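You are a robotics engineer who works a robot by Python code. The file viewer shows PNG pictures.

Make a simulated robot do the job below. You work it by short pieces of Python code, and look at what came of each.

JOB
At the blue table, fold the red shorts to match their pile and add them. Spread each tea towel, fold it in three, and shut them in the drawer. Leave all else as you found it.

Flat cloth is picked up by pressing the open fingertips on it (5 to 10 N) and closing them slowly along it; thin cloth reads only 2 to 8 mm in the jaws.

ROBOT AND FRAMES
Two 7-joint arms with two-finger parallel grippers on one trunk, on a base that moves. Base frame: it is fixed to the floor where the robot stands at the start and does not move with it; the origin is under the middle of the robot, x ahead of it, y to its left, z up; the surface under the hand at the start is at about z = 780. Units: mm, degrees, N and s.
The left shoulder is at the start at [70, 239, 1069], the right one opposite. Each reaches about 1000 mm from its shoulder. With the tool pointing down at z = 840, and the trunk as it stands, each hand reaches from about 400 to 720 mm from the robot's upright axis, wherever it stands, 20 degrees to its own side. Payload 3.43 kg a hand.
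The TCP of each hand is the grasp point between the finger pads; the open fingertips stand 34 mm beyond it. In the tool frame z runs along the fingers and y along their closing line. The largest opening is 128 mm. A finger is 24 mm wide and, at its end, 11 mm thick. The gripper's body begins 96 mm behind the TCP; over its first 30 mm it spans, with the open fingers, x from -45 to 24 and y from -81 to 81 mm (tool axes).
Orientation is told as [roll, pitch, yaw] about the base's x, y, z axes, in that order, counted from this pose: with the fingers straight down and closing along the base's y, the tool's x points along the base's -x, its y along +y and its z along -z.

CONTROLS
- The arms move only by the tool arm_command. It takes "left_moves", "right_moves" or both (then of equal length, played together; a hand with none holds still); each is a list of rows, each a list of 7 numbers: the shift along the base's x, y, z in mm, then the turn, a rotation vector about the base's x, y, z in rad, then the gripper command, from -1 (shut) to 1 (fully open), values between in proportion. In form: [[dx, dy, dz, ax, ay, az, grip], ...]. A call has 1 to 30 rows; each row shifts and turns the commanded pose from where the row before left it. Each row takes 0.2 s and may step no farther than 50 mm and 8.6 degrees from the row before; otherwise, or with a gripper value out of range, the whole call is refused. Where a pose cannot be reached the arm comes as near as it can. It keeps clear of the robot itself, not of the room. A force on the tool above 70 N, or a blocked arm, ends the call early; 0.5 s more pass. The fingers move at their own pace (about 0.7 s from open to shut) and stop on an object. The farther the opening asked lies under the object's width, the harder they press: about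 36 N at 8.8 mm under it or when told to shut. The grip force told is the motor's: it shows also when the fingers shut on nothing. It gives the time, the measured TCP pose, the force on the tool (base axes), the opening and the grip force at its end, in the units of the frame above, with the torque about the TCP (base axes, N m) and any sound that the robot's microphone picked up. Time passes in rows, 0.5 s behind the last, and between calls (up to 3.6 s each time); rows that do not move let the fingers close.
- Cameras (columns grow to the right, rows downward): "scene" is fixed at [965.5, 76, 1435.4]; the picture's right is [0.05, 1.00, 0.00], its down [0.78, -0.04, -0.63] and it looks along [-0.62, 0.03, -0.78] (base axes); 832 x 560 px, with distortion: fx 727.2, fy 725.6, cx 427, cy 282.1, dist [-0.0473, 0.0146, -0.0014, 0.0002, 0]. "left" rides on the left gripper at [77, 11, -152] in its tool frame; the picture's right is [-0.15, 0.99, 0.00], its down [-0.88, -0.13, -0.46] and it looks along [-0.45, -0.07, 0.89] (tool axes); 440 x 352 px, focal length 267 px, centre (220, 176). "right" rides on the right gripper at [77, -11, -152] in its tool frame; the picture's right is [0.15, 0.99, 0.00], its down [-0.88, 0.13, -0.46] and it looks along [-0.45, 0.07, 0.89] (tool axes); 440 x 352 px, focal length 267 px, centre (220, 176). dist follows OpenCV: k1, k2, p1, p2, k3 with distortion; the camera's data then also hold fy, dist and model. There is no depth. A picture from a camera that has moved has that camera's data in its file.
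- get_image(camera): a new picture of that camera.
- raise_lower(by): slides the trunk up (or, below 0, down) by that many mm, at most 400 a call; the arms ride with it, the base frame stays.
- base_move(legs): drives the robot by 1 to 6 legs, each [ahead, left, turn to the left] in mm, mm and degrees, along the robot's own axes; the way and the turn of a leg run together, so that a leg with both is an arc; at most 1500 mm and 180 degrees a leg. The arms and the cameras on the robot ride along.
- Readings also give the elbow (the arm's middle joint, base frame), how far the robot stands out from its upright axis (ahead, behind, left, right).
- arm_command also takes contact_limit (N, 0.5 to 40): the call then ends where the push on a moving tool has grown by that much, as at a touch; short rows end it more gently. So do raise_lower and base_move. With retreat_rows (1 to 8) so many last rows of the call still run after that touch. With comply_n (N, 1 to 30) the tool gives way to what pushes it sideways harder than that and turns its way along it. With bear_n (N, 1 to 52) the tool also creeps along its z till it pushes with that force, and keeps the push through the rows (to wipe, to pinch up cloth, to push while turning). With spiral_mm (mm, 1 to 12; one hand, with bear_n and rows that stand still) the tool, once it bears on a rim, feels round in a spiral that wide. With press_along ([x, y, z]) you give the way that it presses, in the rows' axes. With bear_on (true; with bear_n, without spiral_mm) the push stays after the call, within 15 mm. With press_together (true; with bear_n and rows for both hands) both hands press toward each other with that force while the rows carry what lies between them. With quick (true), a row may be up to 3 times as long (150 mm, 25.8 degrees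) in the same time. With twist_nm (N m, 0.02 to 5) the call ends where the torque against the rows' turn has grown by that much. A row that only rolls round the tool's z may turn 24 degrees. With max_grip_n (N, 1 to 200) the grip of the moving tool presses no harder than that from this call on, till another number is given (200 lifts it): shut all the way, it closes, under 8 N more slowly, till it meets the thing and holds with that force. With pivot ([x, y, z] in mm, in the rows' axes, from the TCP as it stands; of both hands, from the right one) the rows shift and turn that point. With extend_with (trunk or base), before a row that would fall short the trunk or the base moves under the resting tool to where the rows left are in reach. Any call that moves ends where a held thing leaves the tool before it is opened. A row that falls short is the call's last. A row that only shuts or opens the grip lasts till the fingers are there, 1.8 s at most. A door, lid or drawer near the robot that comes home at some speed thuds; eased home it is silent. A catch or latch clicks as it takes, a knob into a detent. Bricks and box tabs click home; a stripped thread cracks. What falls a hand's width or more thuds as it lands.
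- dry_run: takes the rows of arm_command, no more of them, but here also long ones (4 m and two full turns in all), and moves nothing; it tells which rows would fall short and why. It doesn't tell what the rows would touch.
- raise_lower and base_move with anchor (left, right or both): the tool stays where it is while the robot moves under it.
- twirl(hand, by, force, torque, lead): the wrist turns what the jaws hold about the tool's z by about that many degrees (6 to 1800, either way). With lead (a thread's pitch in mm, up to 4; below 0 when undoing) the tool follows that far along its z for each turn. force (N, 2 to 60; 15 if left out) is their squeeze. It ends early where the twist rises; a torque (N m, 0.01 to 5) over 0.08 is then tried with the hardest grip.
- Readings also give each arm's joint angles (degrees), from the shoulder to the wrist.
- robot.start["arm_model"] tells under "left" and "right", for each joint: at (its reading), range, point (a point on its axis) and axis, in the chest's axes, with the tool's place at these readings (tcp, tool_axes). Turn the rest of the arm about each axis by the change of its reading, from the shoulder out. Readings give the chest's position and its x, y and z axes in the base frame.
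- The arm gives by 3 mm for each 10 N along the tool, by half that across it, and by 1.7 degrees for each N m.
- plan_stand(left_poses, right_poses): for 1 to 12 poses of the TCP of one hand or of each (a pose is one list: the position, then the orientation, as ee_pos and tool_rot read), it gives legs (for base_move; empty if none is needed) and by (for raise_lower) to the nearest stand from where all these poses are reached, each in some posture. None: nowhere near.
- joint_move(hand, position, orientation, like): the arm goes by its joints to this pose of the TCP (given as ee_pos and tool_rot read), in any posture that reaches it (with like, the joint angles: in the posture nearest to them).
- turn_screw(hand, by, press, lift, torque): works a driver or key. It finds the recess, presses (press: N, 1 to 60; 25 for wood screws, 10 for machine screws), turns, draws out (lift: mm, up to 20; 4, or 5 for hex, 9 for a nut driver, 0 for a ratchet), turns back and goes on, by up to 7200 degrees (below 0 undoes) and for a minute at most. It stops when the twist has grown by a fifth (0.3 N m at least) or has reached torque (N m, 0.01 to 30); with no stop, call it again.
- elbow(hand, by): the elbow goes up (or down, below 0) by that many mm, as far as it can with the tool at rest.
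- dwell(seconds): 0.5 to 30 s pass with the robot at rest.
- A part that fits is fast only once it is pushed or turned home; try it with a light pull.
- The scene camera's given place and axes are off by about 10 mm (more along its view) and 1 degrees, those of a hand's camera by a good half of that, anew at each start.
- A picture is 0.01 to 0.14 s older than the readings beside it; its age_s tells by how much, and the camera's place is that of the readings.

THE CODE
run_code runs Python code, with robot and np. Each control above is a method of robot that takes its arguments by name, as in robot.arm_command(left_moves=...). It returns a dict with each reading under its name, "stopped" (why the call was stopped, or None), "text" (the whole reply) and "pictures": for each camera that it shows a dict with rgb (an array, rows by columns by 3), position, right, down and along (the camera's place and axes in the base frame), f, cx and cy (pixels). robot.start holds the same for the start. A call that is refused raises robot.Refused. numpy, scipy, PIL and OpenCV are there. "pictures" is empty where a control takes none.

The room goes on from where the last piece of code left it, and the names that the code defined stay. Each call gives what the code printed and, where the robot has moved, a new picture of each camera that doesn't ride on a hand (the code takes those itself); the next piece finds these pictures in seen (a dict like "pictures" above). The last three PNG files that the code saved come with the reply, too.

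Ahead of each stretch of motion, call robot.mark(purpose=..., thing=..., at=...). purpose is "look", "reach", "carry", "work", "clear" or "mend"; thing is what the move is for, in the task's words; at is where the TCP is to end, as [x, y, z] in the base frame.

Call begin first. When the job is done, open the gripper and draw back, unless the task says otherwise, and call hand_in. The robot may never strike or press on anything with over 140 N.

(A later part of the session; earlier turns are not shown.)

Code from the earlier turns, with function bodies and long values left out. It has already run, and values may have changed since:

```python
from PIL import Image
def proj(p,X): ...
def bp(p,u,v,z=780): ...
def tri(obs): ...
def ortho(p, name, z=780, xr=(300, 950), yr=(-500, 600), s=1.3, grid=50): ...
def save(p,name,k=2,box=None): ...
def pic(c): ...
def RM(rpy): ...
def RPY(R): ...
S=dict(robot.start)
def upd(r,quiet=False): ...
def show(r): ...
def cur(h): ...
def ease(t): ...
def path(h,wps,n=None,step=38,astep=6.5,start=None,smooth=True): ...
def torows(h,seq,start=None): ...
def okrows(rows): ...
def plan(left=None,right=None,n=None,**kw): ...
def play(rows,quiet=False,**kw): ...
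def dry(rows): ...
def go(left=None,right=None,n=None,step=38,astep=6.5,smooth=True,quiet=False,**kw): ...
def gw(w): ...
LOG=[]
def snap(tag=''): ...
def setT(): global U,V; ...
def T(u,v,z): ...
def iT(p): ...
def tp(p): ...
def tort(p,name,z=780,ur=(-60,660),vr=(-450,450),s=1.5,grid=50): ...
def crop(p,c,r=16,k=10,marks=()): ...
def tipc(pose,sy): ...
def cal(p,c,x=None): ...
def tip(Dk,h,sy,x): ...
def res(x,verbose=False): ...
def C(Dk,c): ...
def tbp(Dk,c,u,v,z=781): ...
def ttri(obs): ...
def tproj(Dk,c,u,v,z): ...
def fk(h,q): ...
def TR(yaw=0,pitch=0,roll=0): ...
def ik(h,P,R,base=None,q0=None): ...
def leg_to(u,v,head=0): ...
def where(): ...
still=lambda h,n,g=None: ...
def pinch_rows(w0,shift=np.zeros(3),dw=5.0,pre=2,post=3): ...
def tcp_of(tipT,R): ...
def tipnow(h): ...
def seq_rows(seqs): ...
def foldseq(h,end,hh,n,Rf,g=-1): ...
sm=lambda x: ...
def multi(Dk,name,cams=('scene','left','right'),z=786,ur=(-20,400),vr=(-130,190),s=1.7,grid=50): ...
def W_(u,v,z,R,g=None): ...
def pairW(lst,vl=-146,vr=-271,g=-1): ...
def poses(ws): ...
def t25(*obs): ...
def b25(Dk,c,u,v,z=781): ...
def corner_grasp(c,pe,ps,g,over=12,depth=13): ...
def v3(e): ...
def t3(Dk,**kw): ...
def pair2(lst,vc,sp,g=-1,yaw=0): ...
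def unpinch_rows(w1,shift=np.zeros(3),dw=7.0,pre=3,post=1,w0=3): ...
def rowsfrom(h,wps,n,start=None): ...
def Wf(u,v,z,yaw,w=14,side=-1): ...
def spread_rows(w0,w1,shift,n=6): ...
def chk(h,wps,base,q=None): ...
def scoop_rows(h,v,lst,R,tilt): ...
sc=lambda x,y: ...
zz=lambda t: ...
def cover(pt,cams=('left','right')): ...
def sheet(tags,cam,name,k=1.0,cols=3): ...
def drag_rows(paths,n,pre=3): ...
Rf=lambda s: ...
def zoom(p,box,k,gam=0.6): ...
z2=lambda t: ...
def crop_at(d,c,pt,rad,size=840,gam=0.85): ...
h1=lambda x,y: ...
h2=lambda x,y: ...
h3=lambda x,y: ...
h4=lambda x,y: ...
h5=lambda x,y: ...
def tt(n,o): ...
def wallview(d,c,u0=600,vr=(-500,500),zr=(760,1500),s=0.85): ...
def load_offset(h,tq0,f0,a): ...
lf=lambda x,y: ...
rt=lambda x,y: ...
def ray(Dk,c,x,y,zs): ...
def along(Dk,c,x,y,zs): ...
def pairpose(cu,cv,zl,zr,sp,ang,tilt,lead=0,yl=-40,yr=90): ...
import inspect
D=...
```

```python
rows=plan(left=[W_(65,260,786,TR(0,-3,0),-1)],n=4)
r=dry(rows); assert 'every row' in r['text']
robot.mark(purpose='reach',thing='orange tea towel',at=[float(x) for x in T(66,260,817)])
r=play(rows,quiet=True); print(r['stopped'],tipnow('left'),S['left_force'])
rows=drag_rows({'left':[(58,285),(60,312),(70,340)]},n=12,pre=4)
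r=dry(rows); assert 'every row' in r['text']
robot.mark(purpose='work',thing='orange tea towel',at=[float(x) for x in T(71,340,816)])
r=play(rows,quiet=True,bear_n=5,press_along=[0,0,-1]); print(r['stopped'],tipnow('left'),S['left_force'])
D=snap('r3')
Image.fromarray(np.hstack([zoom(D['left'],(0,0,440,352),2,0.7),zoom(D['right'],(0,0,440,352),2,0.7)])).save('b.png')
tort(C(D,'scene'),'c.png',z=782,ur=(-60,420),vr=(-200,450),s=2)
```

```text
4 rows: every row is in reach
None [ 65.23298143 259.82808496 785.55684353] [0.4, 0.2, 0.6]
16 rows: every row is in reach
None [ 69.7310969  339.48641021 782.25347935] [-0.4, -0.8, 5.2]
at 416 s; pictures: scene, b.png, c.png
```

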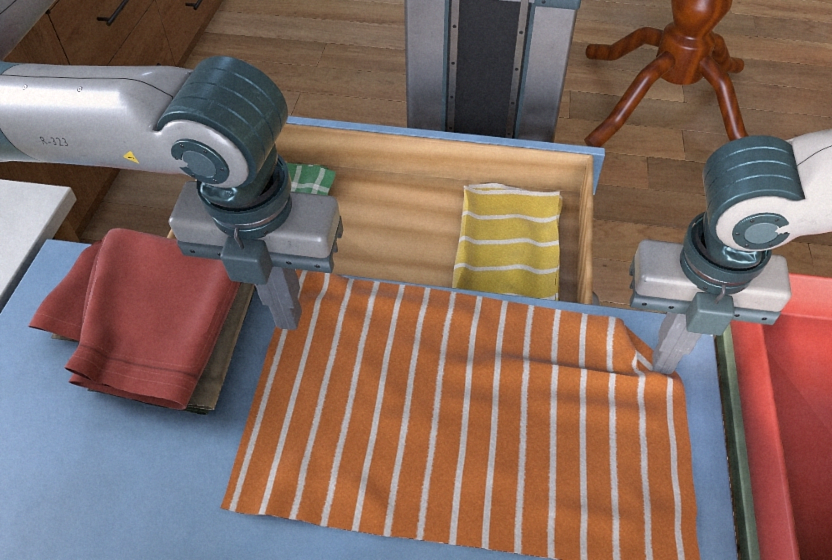

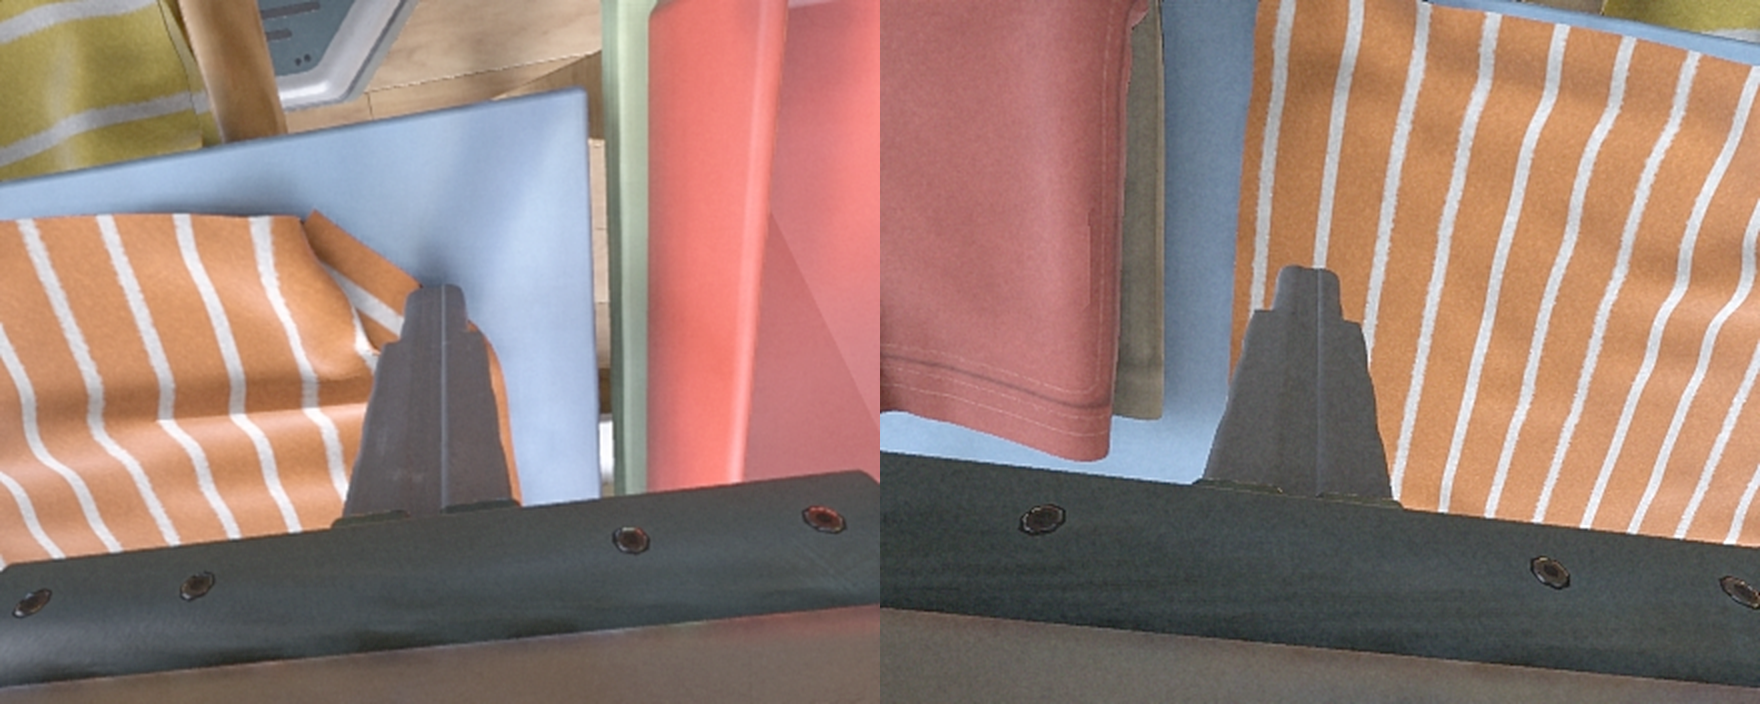

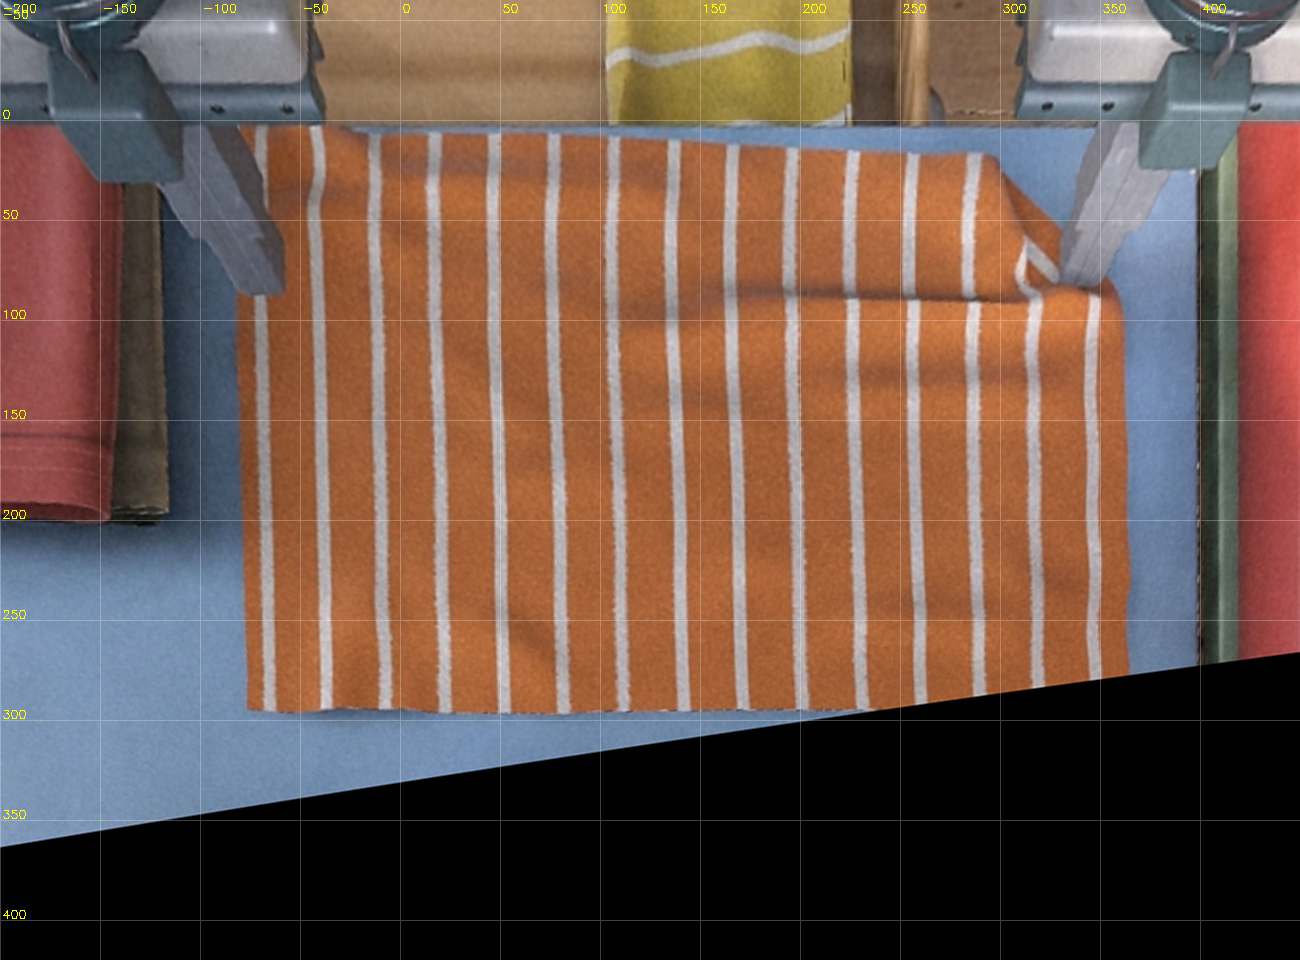

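```python
multi(D,'b.png',cams=('scene','left'),z=782,ur=(-20,160),vr=(220,420),s=4,grid=20)
print(tipnow('left'),S['left_joint angles'],S["left joints allow a turn about the tool's z of"])
```

```text
[ 69.7310969  339.48641021 782.25347935] [85.3, 47.8, -123.6, 130.5, 64.8, -64.8, 88.5] [270.0, -90.0]
at 416 s; pictures: b.png
```

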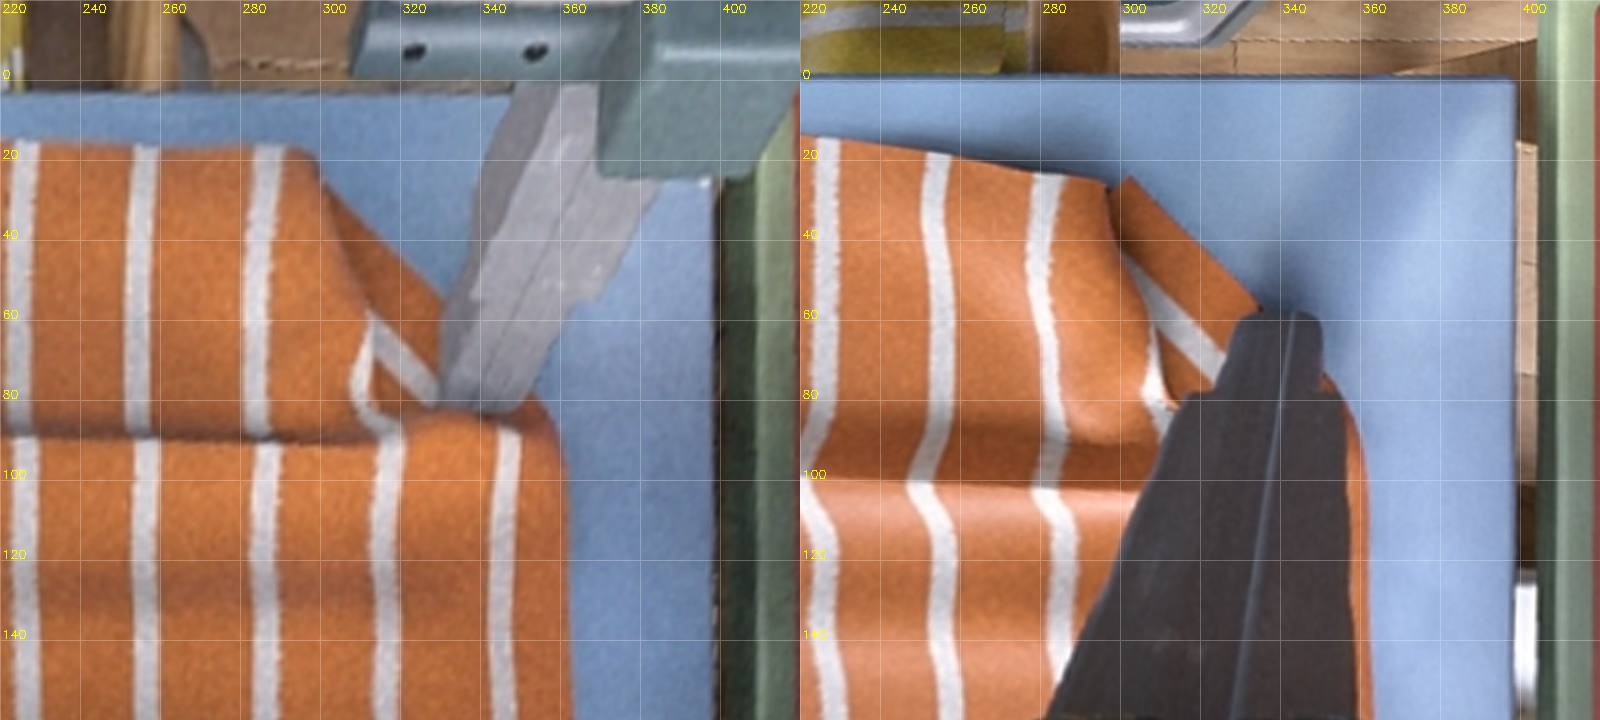

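```python
n=8
w=np.diff(np.r_[0,ease(np.arange(1,n+1)/n)])
d=-9*U+15*V
rr=[[float(d[0]*k),float(d[1]*k),0,0,0,float(np.radians(-47)*k),-1] for k in w]
print(np.degrees([x[5] for x in rr]))
if max(abs(np.degrees(x[5])) for x in rr)>8.5:
    n=10; w=np.diff(np.r_[0,ease(np.arange(1,n+1)/n)]); rr=[[float(d[0]*k),float(d[1]*k),0,0,0,float(np.radians(-47)*k),-1] for k in w]
rows={'left':still('left',1)+rr}
r=dry(rows); assert 'every row' in r['text']
robot.mark(purpose='work',thing='orange tea towel',at=[float(x) for x in T(61,354,816)])
r=play(rows,quiet=True,bear_n=5,press_along=[0,0,-1]); print(r['stopped'],tipnow('left'),S['left_force'],S['left_tool_rot'])
D=snap('r4')
multi(D,'b.png',cams=('scene','left'),z=782,ur=(-20,160),vr=(220,420),s=4,grid=20)
tort(C(D,'scene'),'c.png',z=782,ur=(-60,420),vr=(-200,450),s=2)
```

```text
[-3.94726563 -5.59960938 -6.70117188 -7.25195313 -7.25195313 -6.70117188
 -5.59960938 -3.94726563]
9 rows: every row is in reach
None [ 62.08590223 356.40274111 782.24359357] [1.3, -0.8, 5.2] [-0.1, 2.9, -58.5]
at 419 s; pictures: scene, b.png, c.png
```

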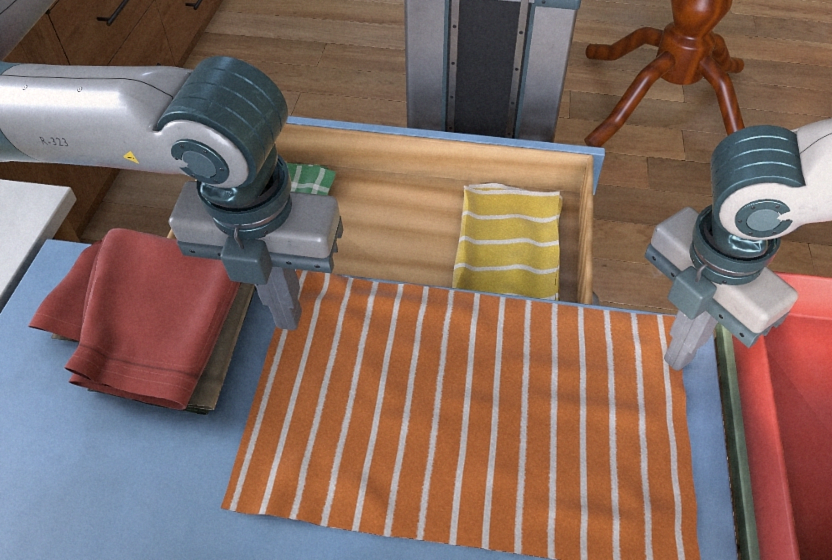

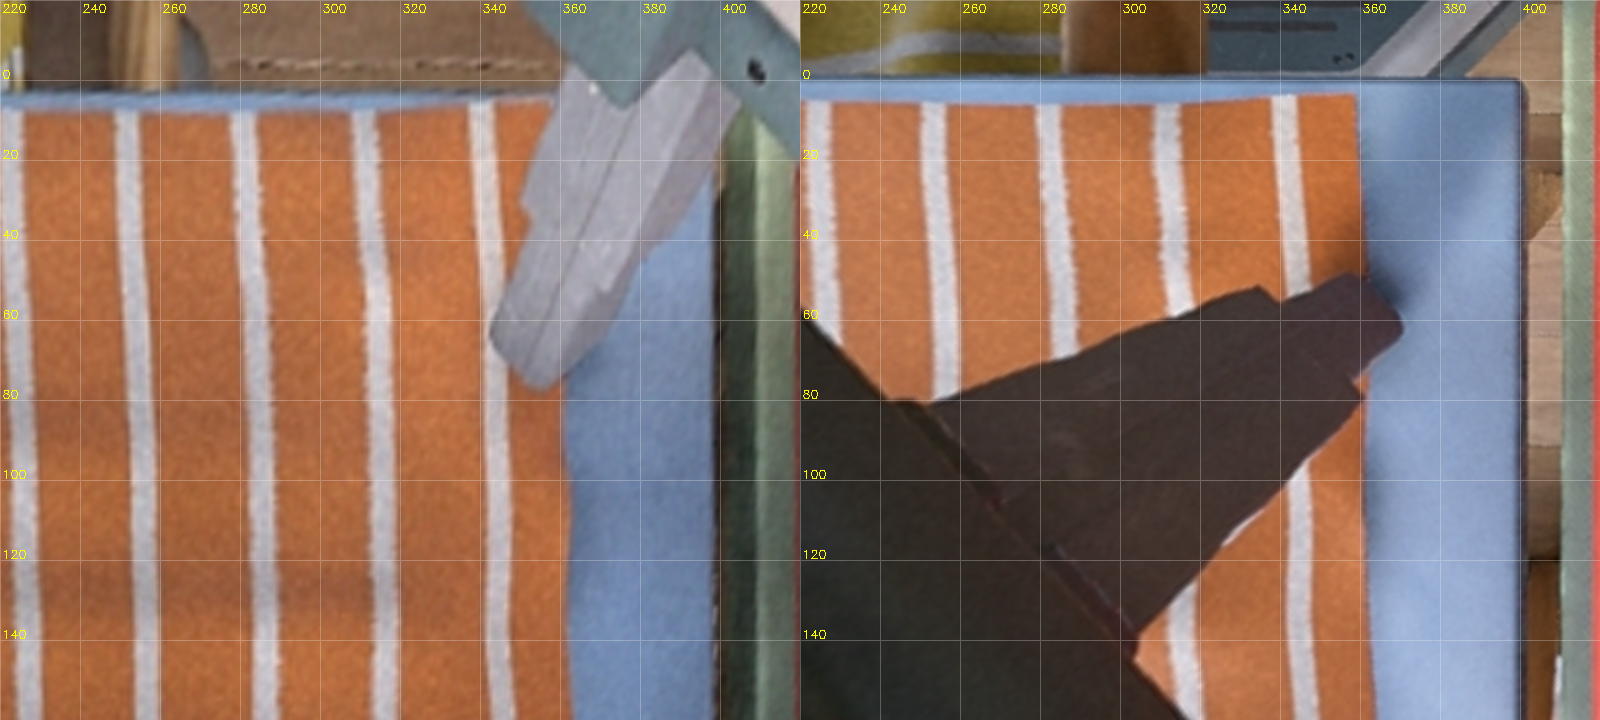

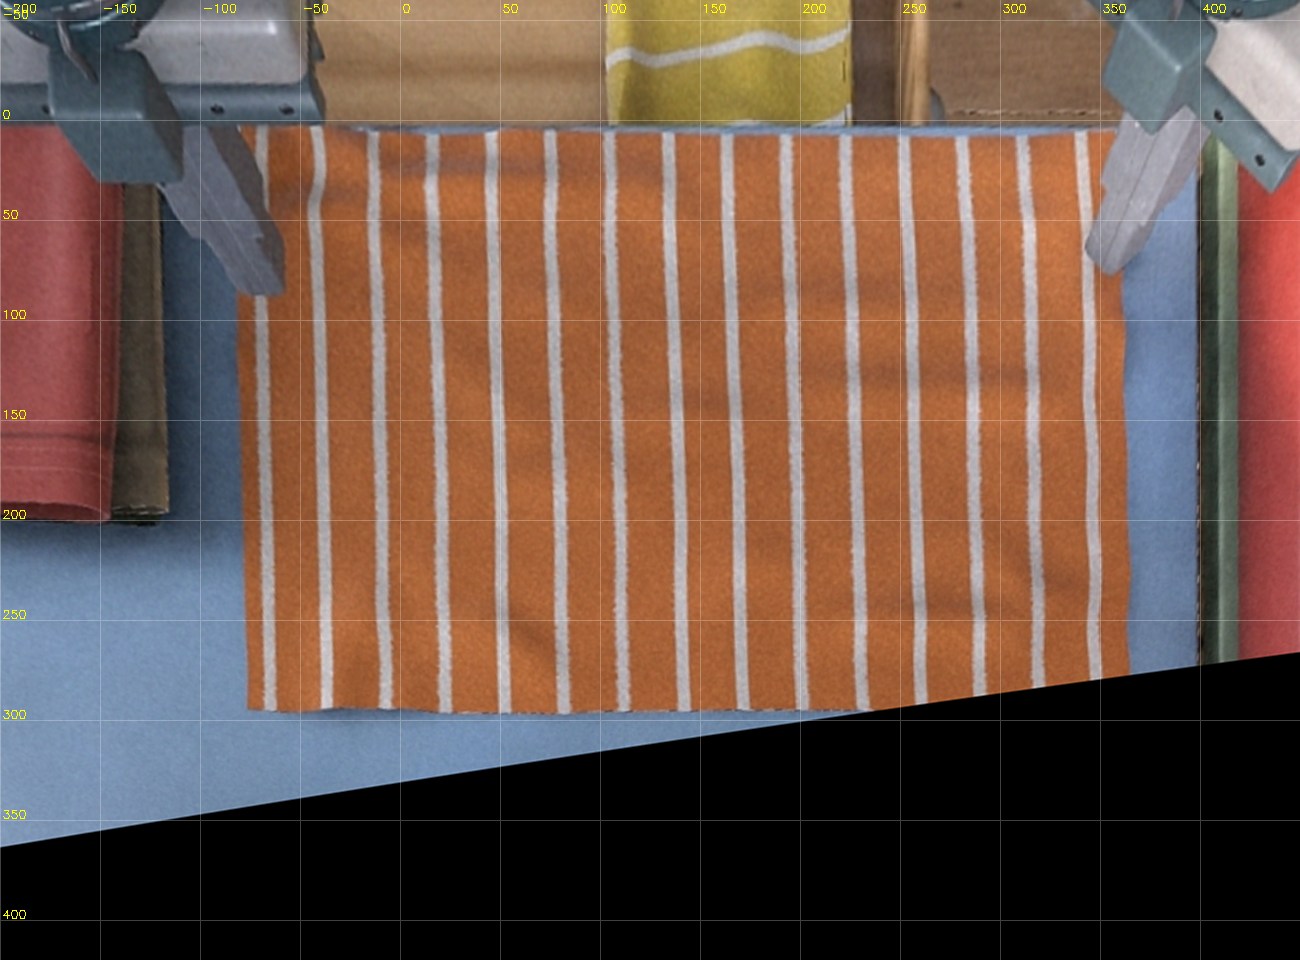

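```python
def foldpts(a,b,hh,n,Rf,g=-1):
    a=np.array(a,float); b=np.array(b,float); out=[]
    for i in range(1,n+1):
        s=ease(i/n); th=np.pi*s; w=0.65*(1-np.cos(th))/2+0.35*s
        t=a+(b-a)*w; t[2]=a[2]+(b[2]-a[2])*s+hh*np.sin(th)
        R=Rf(s); out.append((tcp_of(t,R),R,g))
    return out
Rv=TR(0,0,0)
seqL=[W_(55,335,830,TR(-35,0,0),-1),W_(32,212,815,Rv,gw(46)),W_(32,212,784,Rv,gw(46)),W_(32,192,783,Rv,-1)]+foldpts((32,192,783),(31,-59,797),100,20,Rf)
seqR=[W_(170,0,850,Rv,-1),W_(270,218,815,Rv,gw(46)),W_(270,218,784,Rv,gw(46)),W_(270,198,783,Rv,-1)]+foldpts((270,198,783),(271,-55,797),100,20,Rf)
rows={'left':torows('left',seqL),'right':torows('right',seqR)}
r=dry(rows)
q=chk('left',seqL[1::5]+[seqL[-1]],(-324,100,1253,0),None) if False else None
```

```text
24 rows: left hand would fall short: row 21, 22, 23, 24 (row 21: the arm would meet the robot's body; short by 9.0 mm and 1.0 degrees; no clear posture reaches the last pose from here; it does with the base 0.0 mm ahead and -100.0 to the left and the trunk moved by -150.0; it does with the tool turned by [-25.0, -13.0, -11.0] degrees about the base axes; with extend_with the robot looks for a place from which the rows are in reach)
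at 419 s; pictures: scene
```

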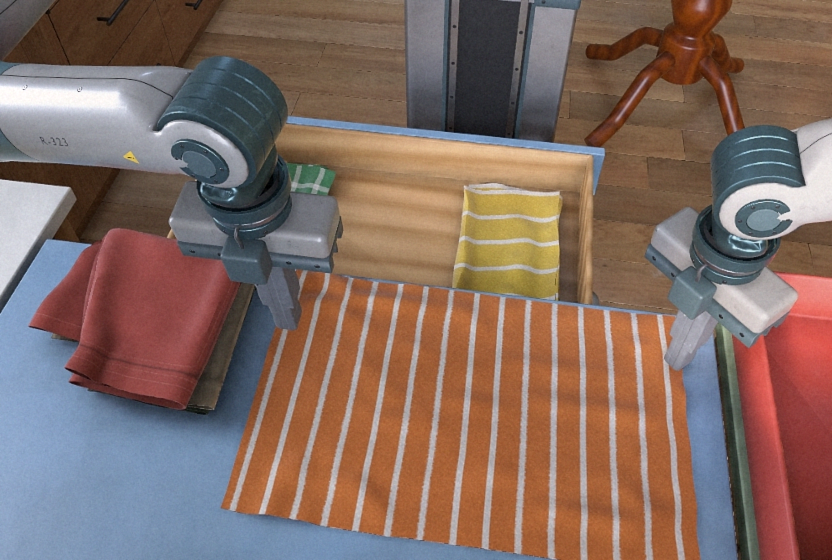

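```python
def sh(seq,du,dv): return [(p+du*U+dv*V,R,g) for p,R,g in seq]
for bu,bv in [(-330,15),(-324,15),(-340,15)]:
    du,dv=-324.3-bu,100.5-bv
    rows={'left':torows('left',[seqL[0]]+sh(seqL[1:],du,dv)),'right':torows('right',[seqR[0]]+sh(seqR[1:],du,dv))}
    print(bu,bv); r=dry(rows)
```

```text
-330 15
24 rows: every row is in reach
-324 15
24 rows: every row is in reach
-340 15
24 rows: every row is in reach
at 419 s; pictures: scene
```

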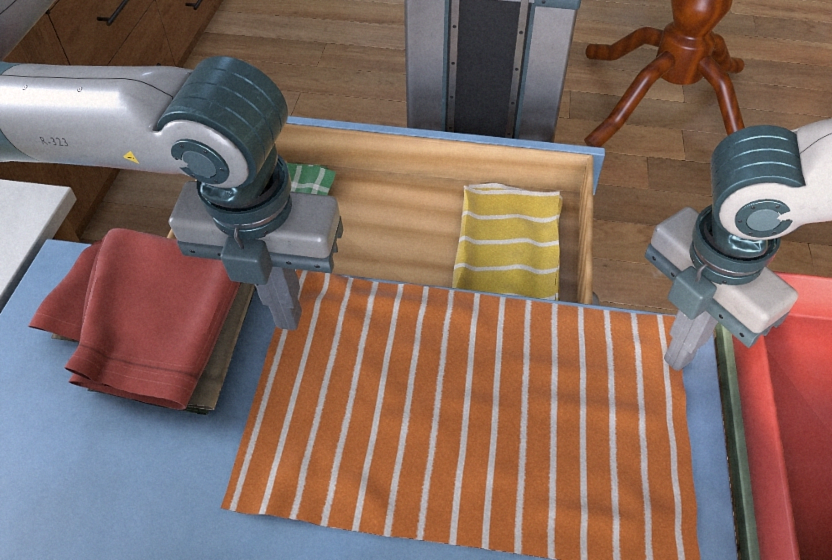

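```python
Lw=[W_(59,350,812,TR(-42,-2,0),-1),W_(40,297,826,Rv,gw(46))]
Rw=[W_(190,70,852,Rv,gw(20)),W_(270,218,822,Rv,gw(46))]
rows=plan(left=Lw,right=Rw)
r=dry(rows); assert 'every row' in r['text']
robot.mark(purpose='reach',thing='orange tea towel',at=[float(x) for x in T(32,212,860)])
r=play(rows,quiet=True); print(r['stopped'])
r=robot.base_move(legs=[leg_to(-332,15,0)],anchor='right'); upd(r,quiet=True); print(r['stopped']); where()
print(tipnow('left'),tipnow('right'))
D=snap('r5')
multi(D,'b.png',cams=('left','right'),z=781,ur=(-30,330),vr=(100,400),s=2.6,grid=20)
tort(C(D,'scene'),'c.png',z=781,ur=(-60,420),vr=(-200,450),s=2)
```

```text
9 rows: every row is in reach
None
None
base [-328.    17.2] 0.1 chest z 1252.6 ('left', array([ 31.8, 213. , 858.3]), 'el', array([  63.,  533., 1198.])) ('right', array([270.6, 217.9, 855.6]), 'el', array([ 121.,  -90., 1101.]))
[ 31.48053944 212.92354927 824.30150175] [270.61927916 218.04288036 821.60051785]
at 424 s; pictures: scene, b.png, c.png
```

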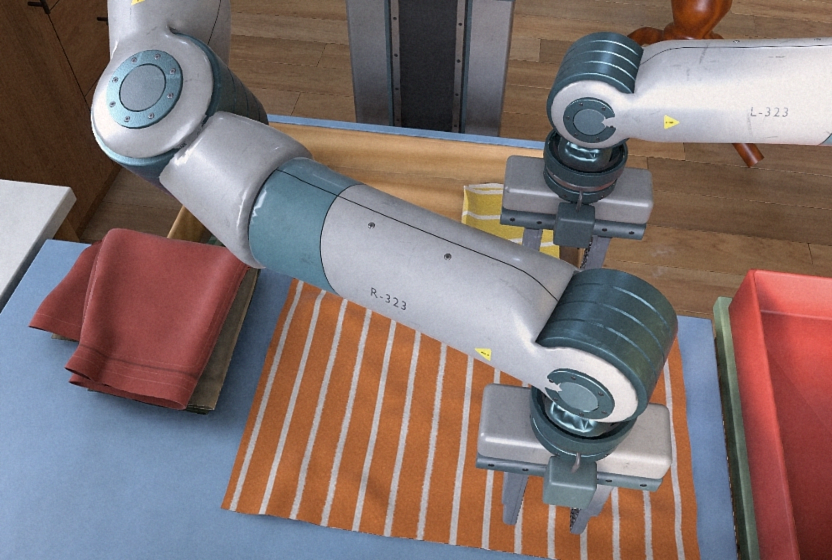

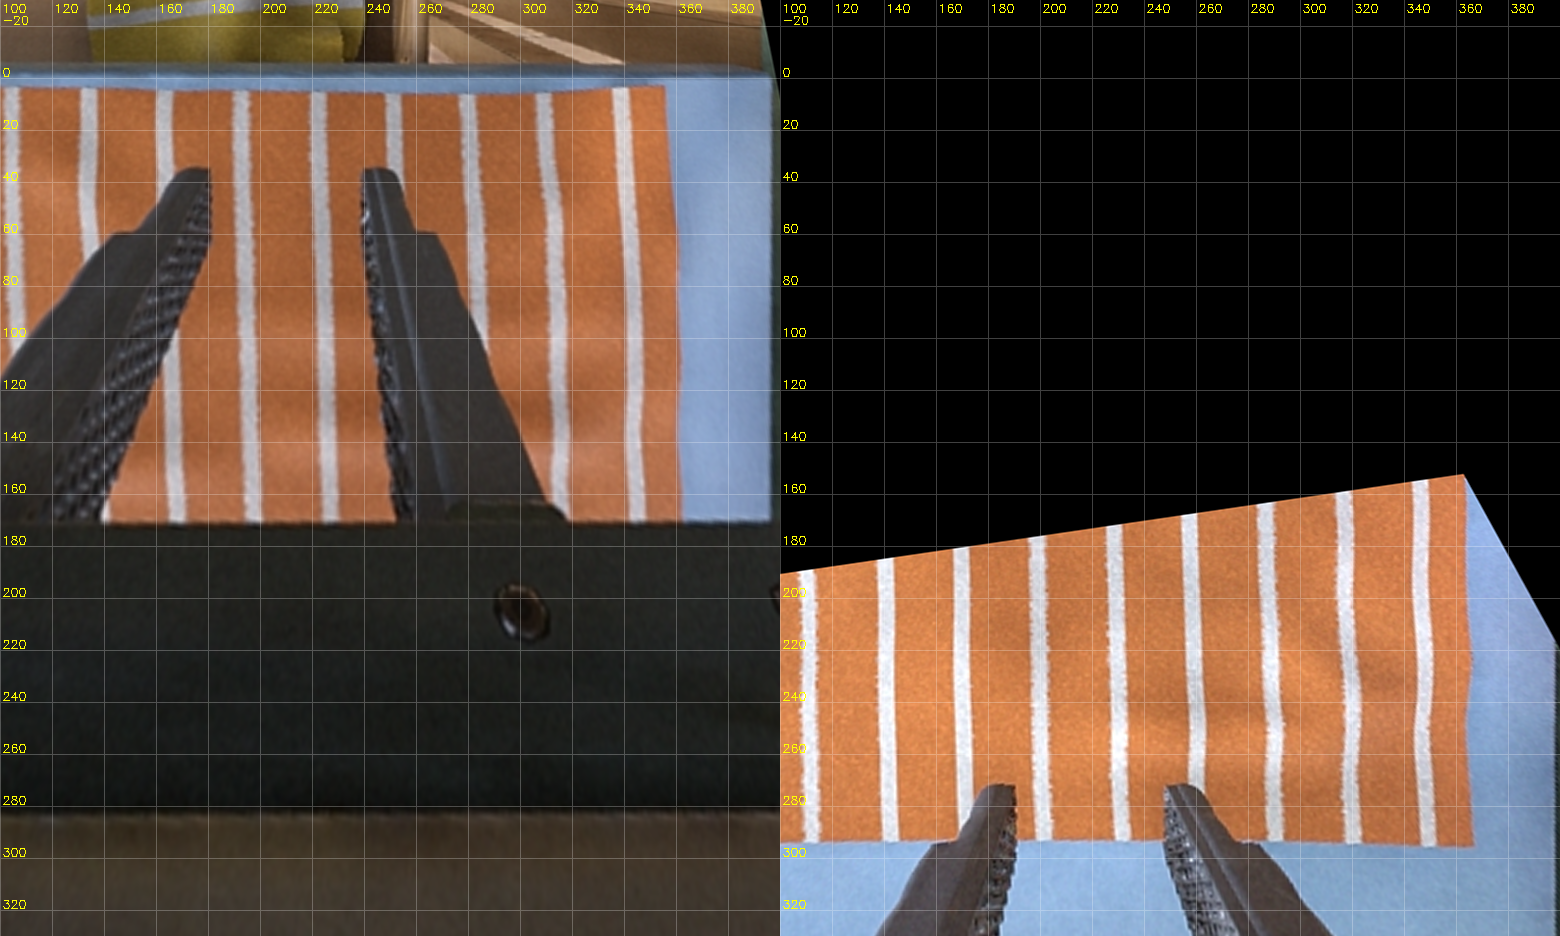

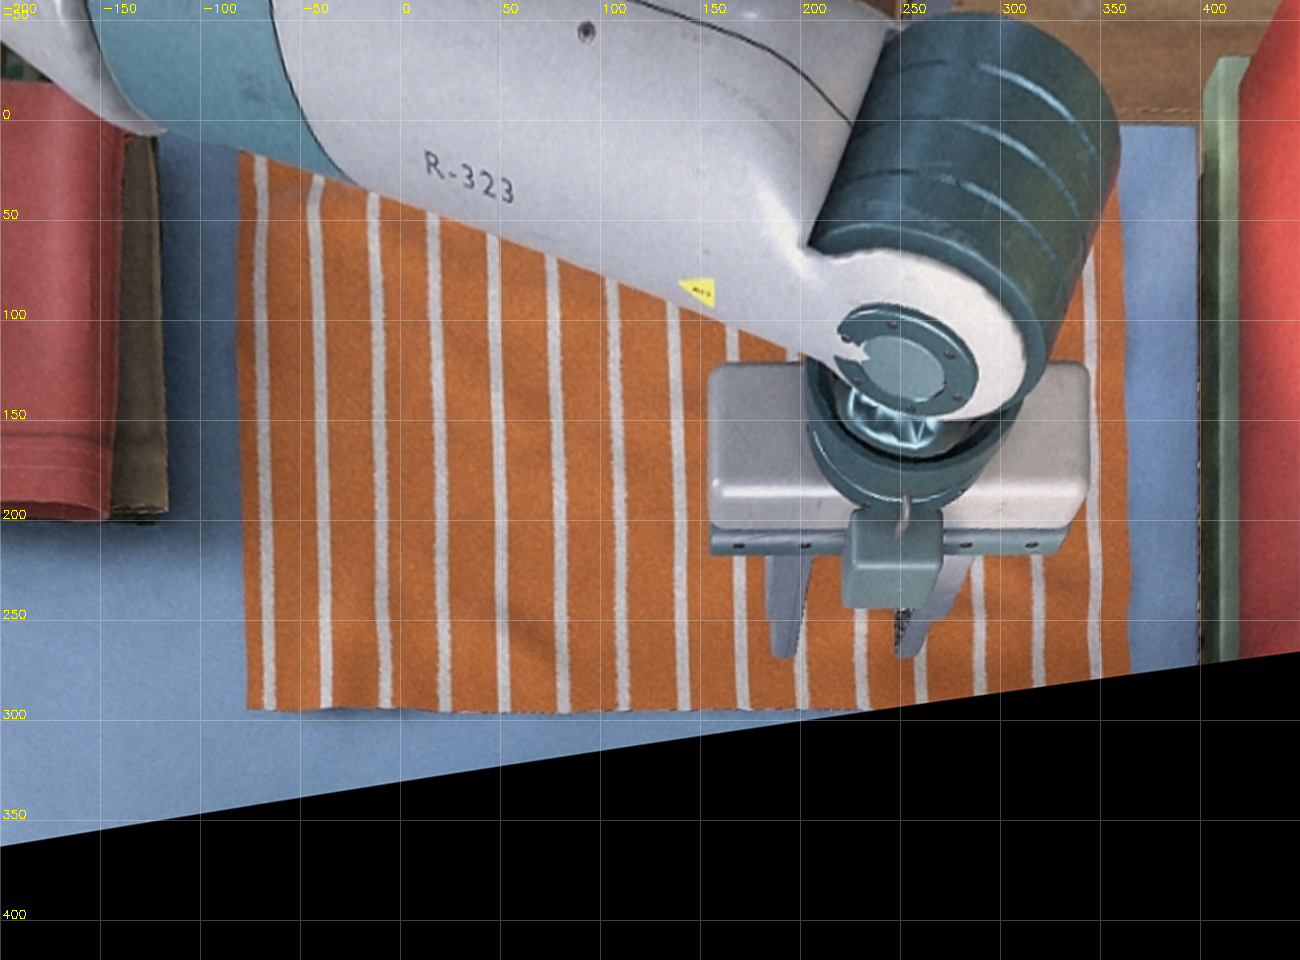

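```python
rows=plan(left=[W_(31,211,784,Rv,gw(46))],right=[W_(268,218.5,784,Rv,gw(46))],n=5)
r=dry(rows); assert 'every row' in r['text']
robot.mark(purpose='reach',thing='orange tea towel',at=[float(x) for x in T(31,211,817)])
r=play(rows,quiet=True); print(r['stopped'],tipnow('left'),tipnow('right'),S['left_force'],S['right_force'],S['left_tool_rot'],S['right_tool_rot'])
pr=pinch_rows(46,shift=-20*V,pre=3)
r=play({'left':pr,'right':pr},quiet=True,bear_n=7)
print(r['stopped'],tipnow('left'),tipnow('right'),S['left_gripper_width'],S['right_gripper_width'],S['left_force'],S['right_force'])
D=snap('r6')
Image.fromarray(np.hstack([zoom(D['left'],(0,0,440,352),2,0.7),zoom(D['right'],(0,0,440,352),2,0.7)])).save('b.png')
tort(C(D,'scene'),'c.png',z=781,ur=(-60,420),vr=(-200,450),s=2)
```

```text
5 rows: every row is in reach
None [ 30.59727459 210.44479941 784.10025892] [268.01246366 217.80940024 784.50051785] [0.4, 0.3, 0.3] [0.9, 0.3, 1.5] [-0.2, 0.1, -11.7] [0.3, -0.1, -11.5]
None [ 30.24263257 190.45789836 781.70025892] [267.72806086 199.31317348 782.40103569] 2.3 2.3 [1.0, 2.4, 7.7] [1.4, 2.3, 7.1]
at 429 s; pictures: scene, b.png, c.png
```

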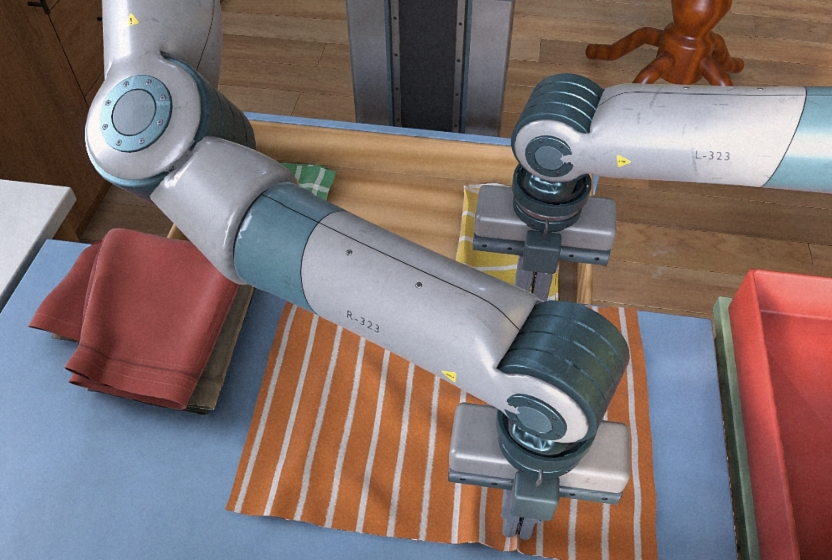

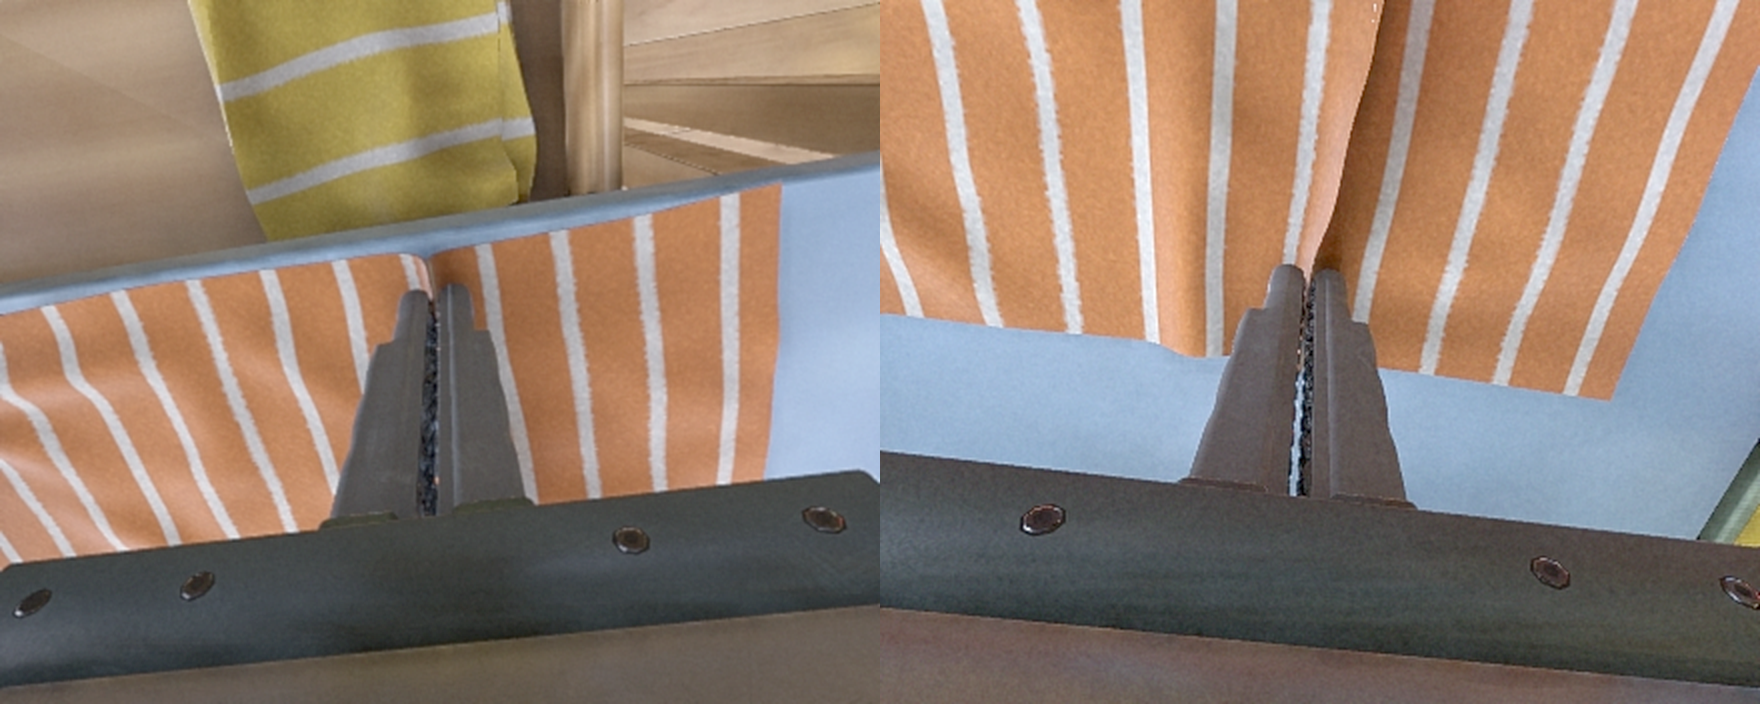

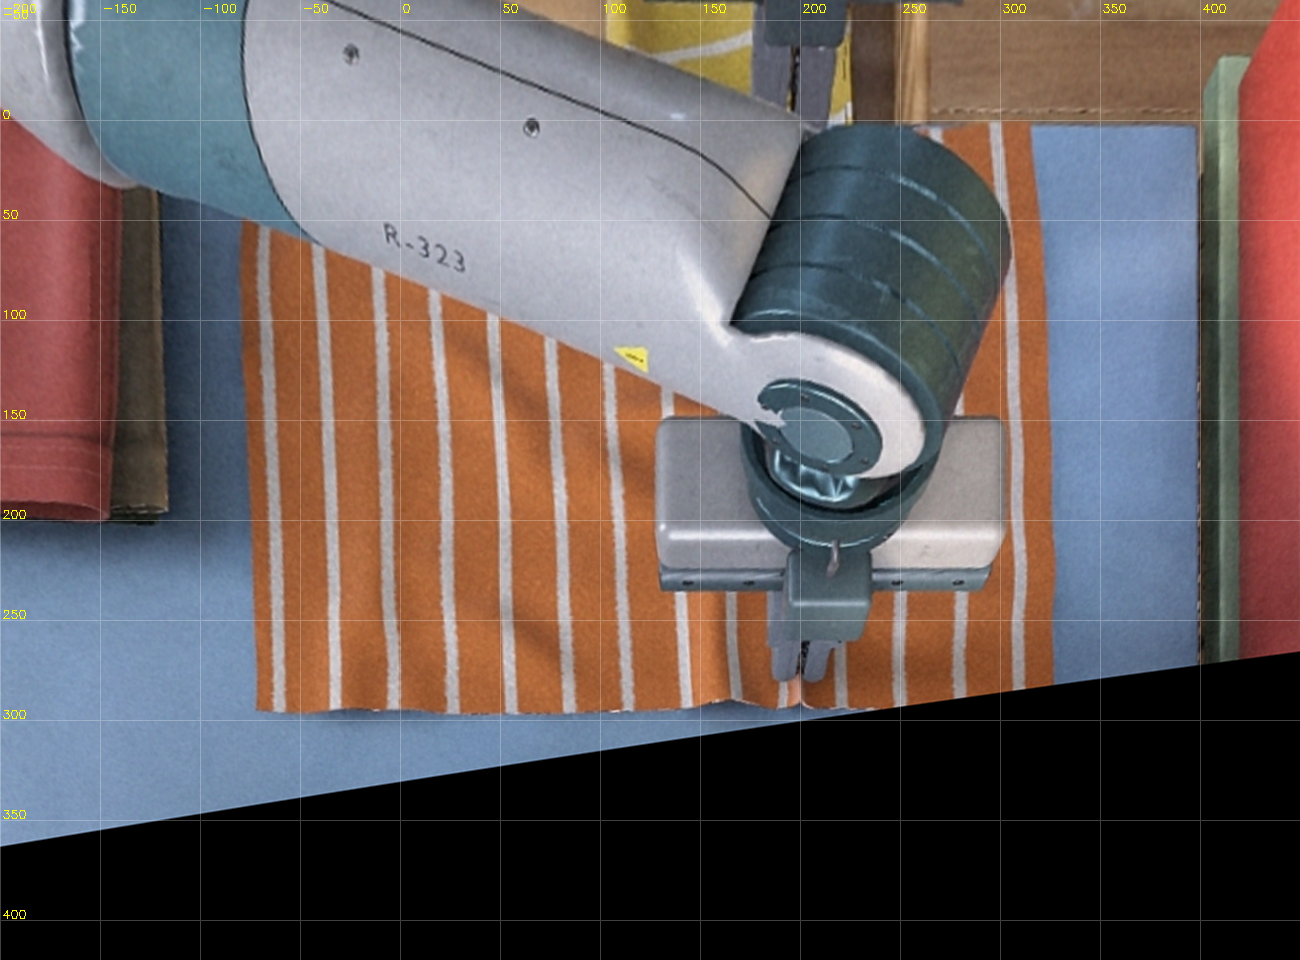

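```python
sq={'left':foldseq('left',(30,-58,798),100,20,Rf),'right':foldseq('right',(270,-51,798),100,20,Rf)}
rows=seq_rows(sq)
r=dry(rows); assert 'every row' in r['text']
robot.mark(purpose='work',thing='orange tea towel',at=[float(x) for x in sq['left'][-1][0]])
r=play(rows,quiet=True); print(r['stopped'],tipnow('left'),tipnow('right'),S['left_gripper_width'],S['right_gripper_width'],S['left_force'],S['right_force'])
D=snap('r7')
Image.fromarray(np.hstack([zoom(D['left'],(0,0,440,352),2,0.7),zoom(D['right'],(0,0,440,352),2,0.7)])).save('b.png')
tort(C(D,'scene'),'c.png',z=784,ur=(-60,420),vr=(-200,250),s=2.4,grid=25)
```

```text
20 rows: every row is in reach
None [ 30.22455895 -58.69571448 795.59289426] [270.72219557 -53.13738615 794.81023441] 2.3 2.3 [1.1, -0.5, 0.2] [0.5, 0.7, 0.4]
at 435 s; pictures: scene, b.png, c.png
```

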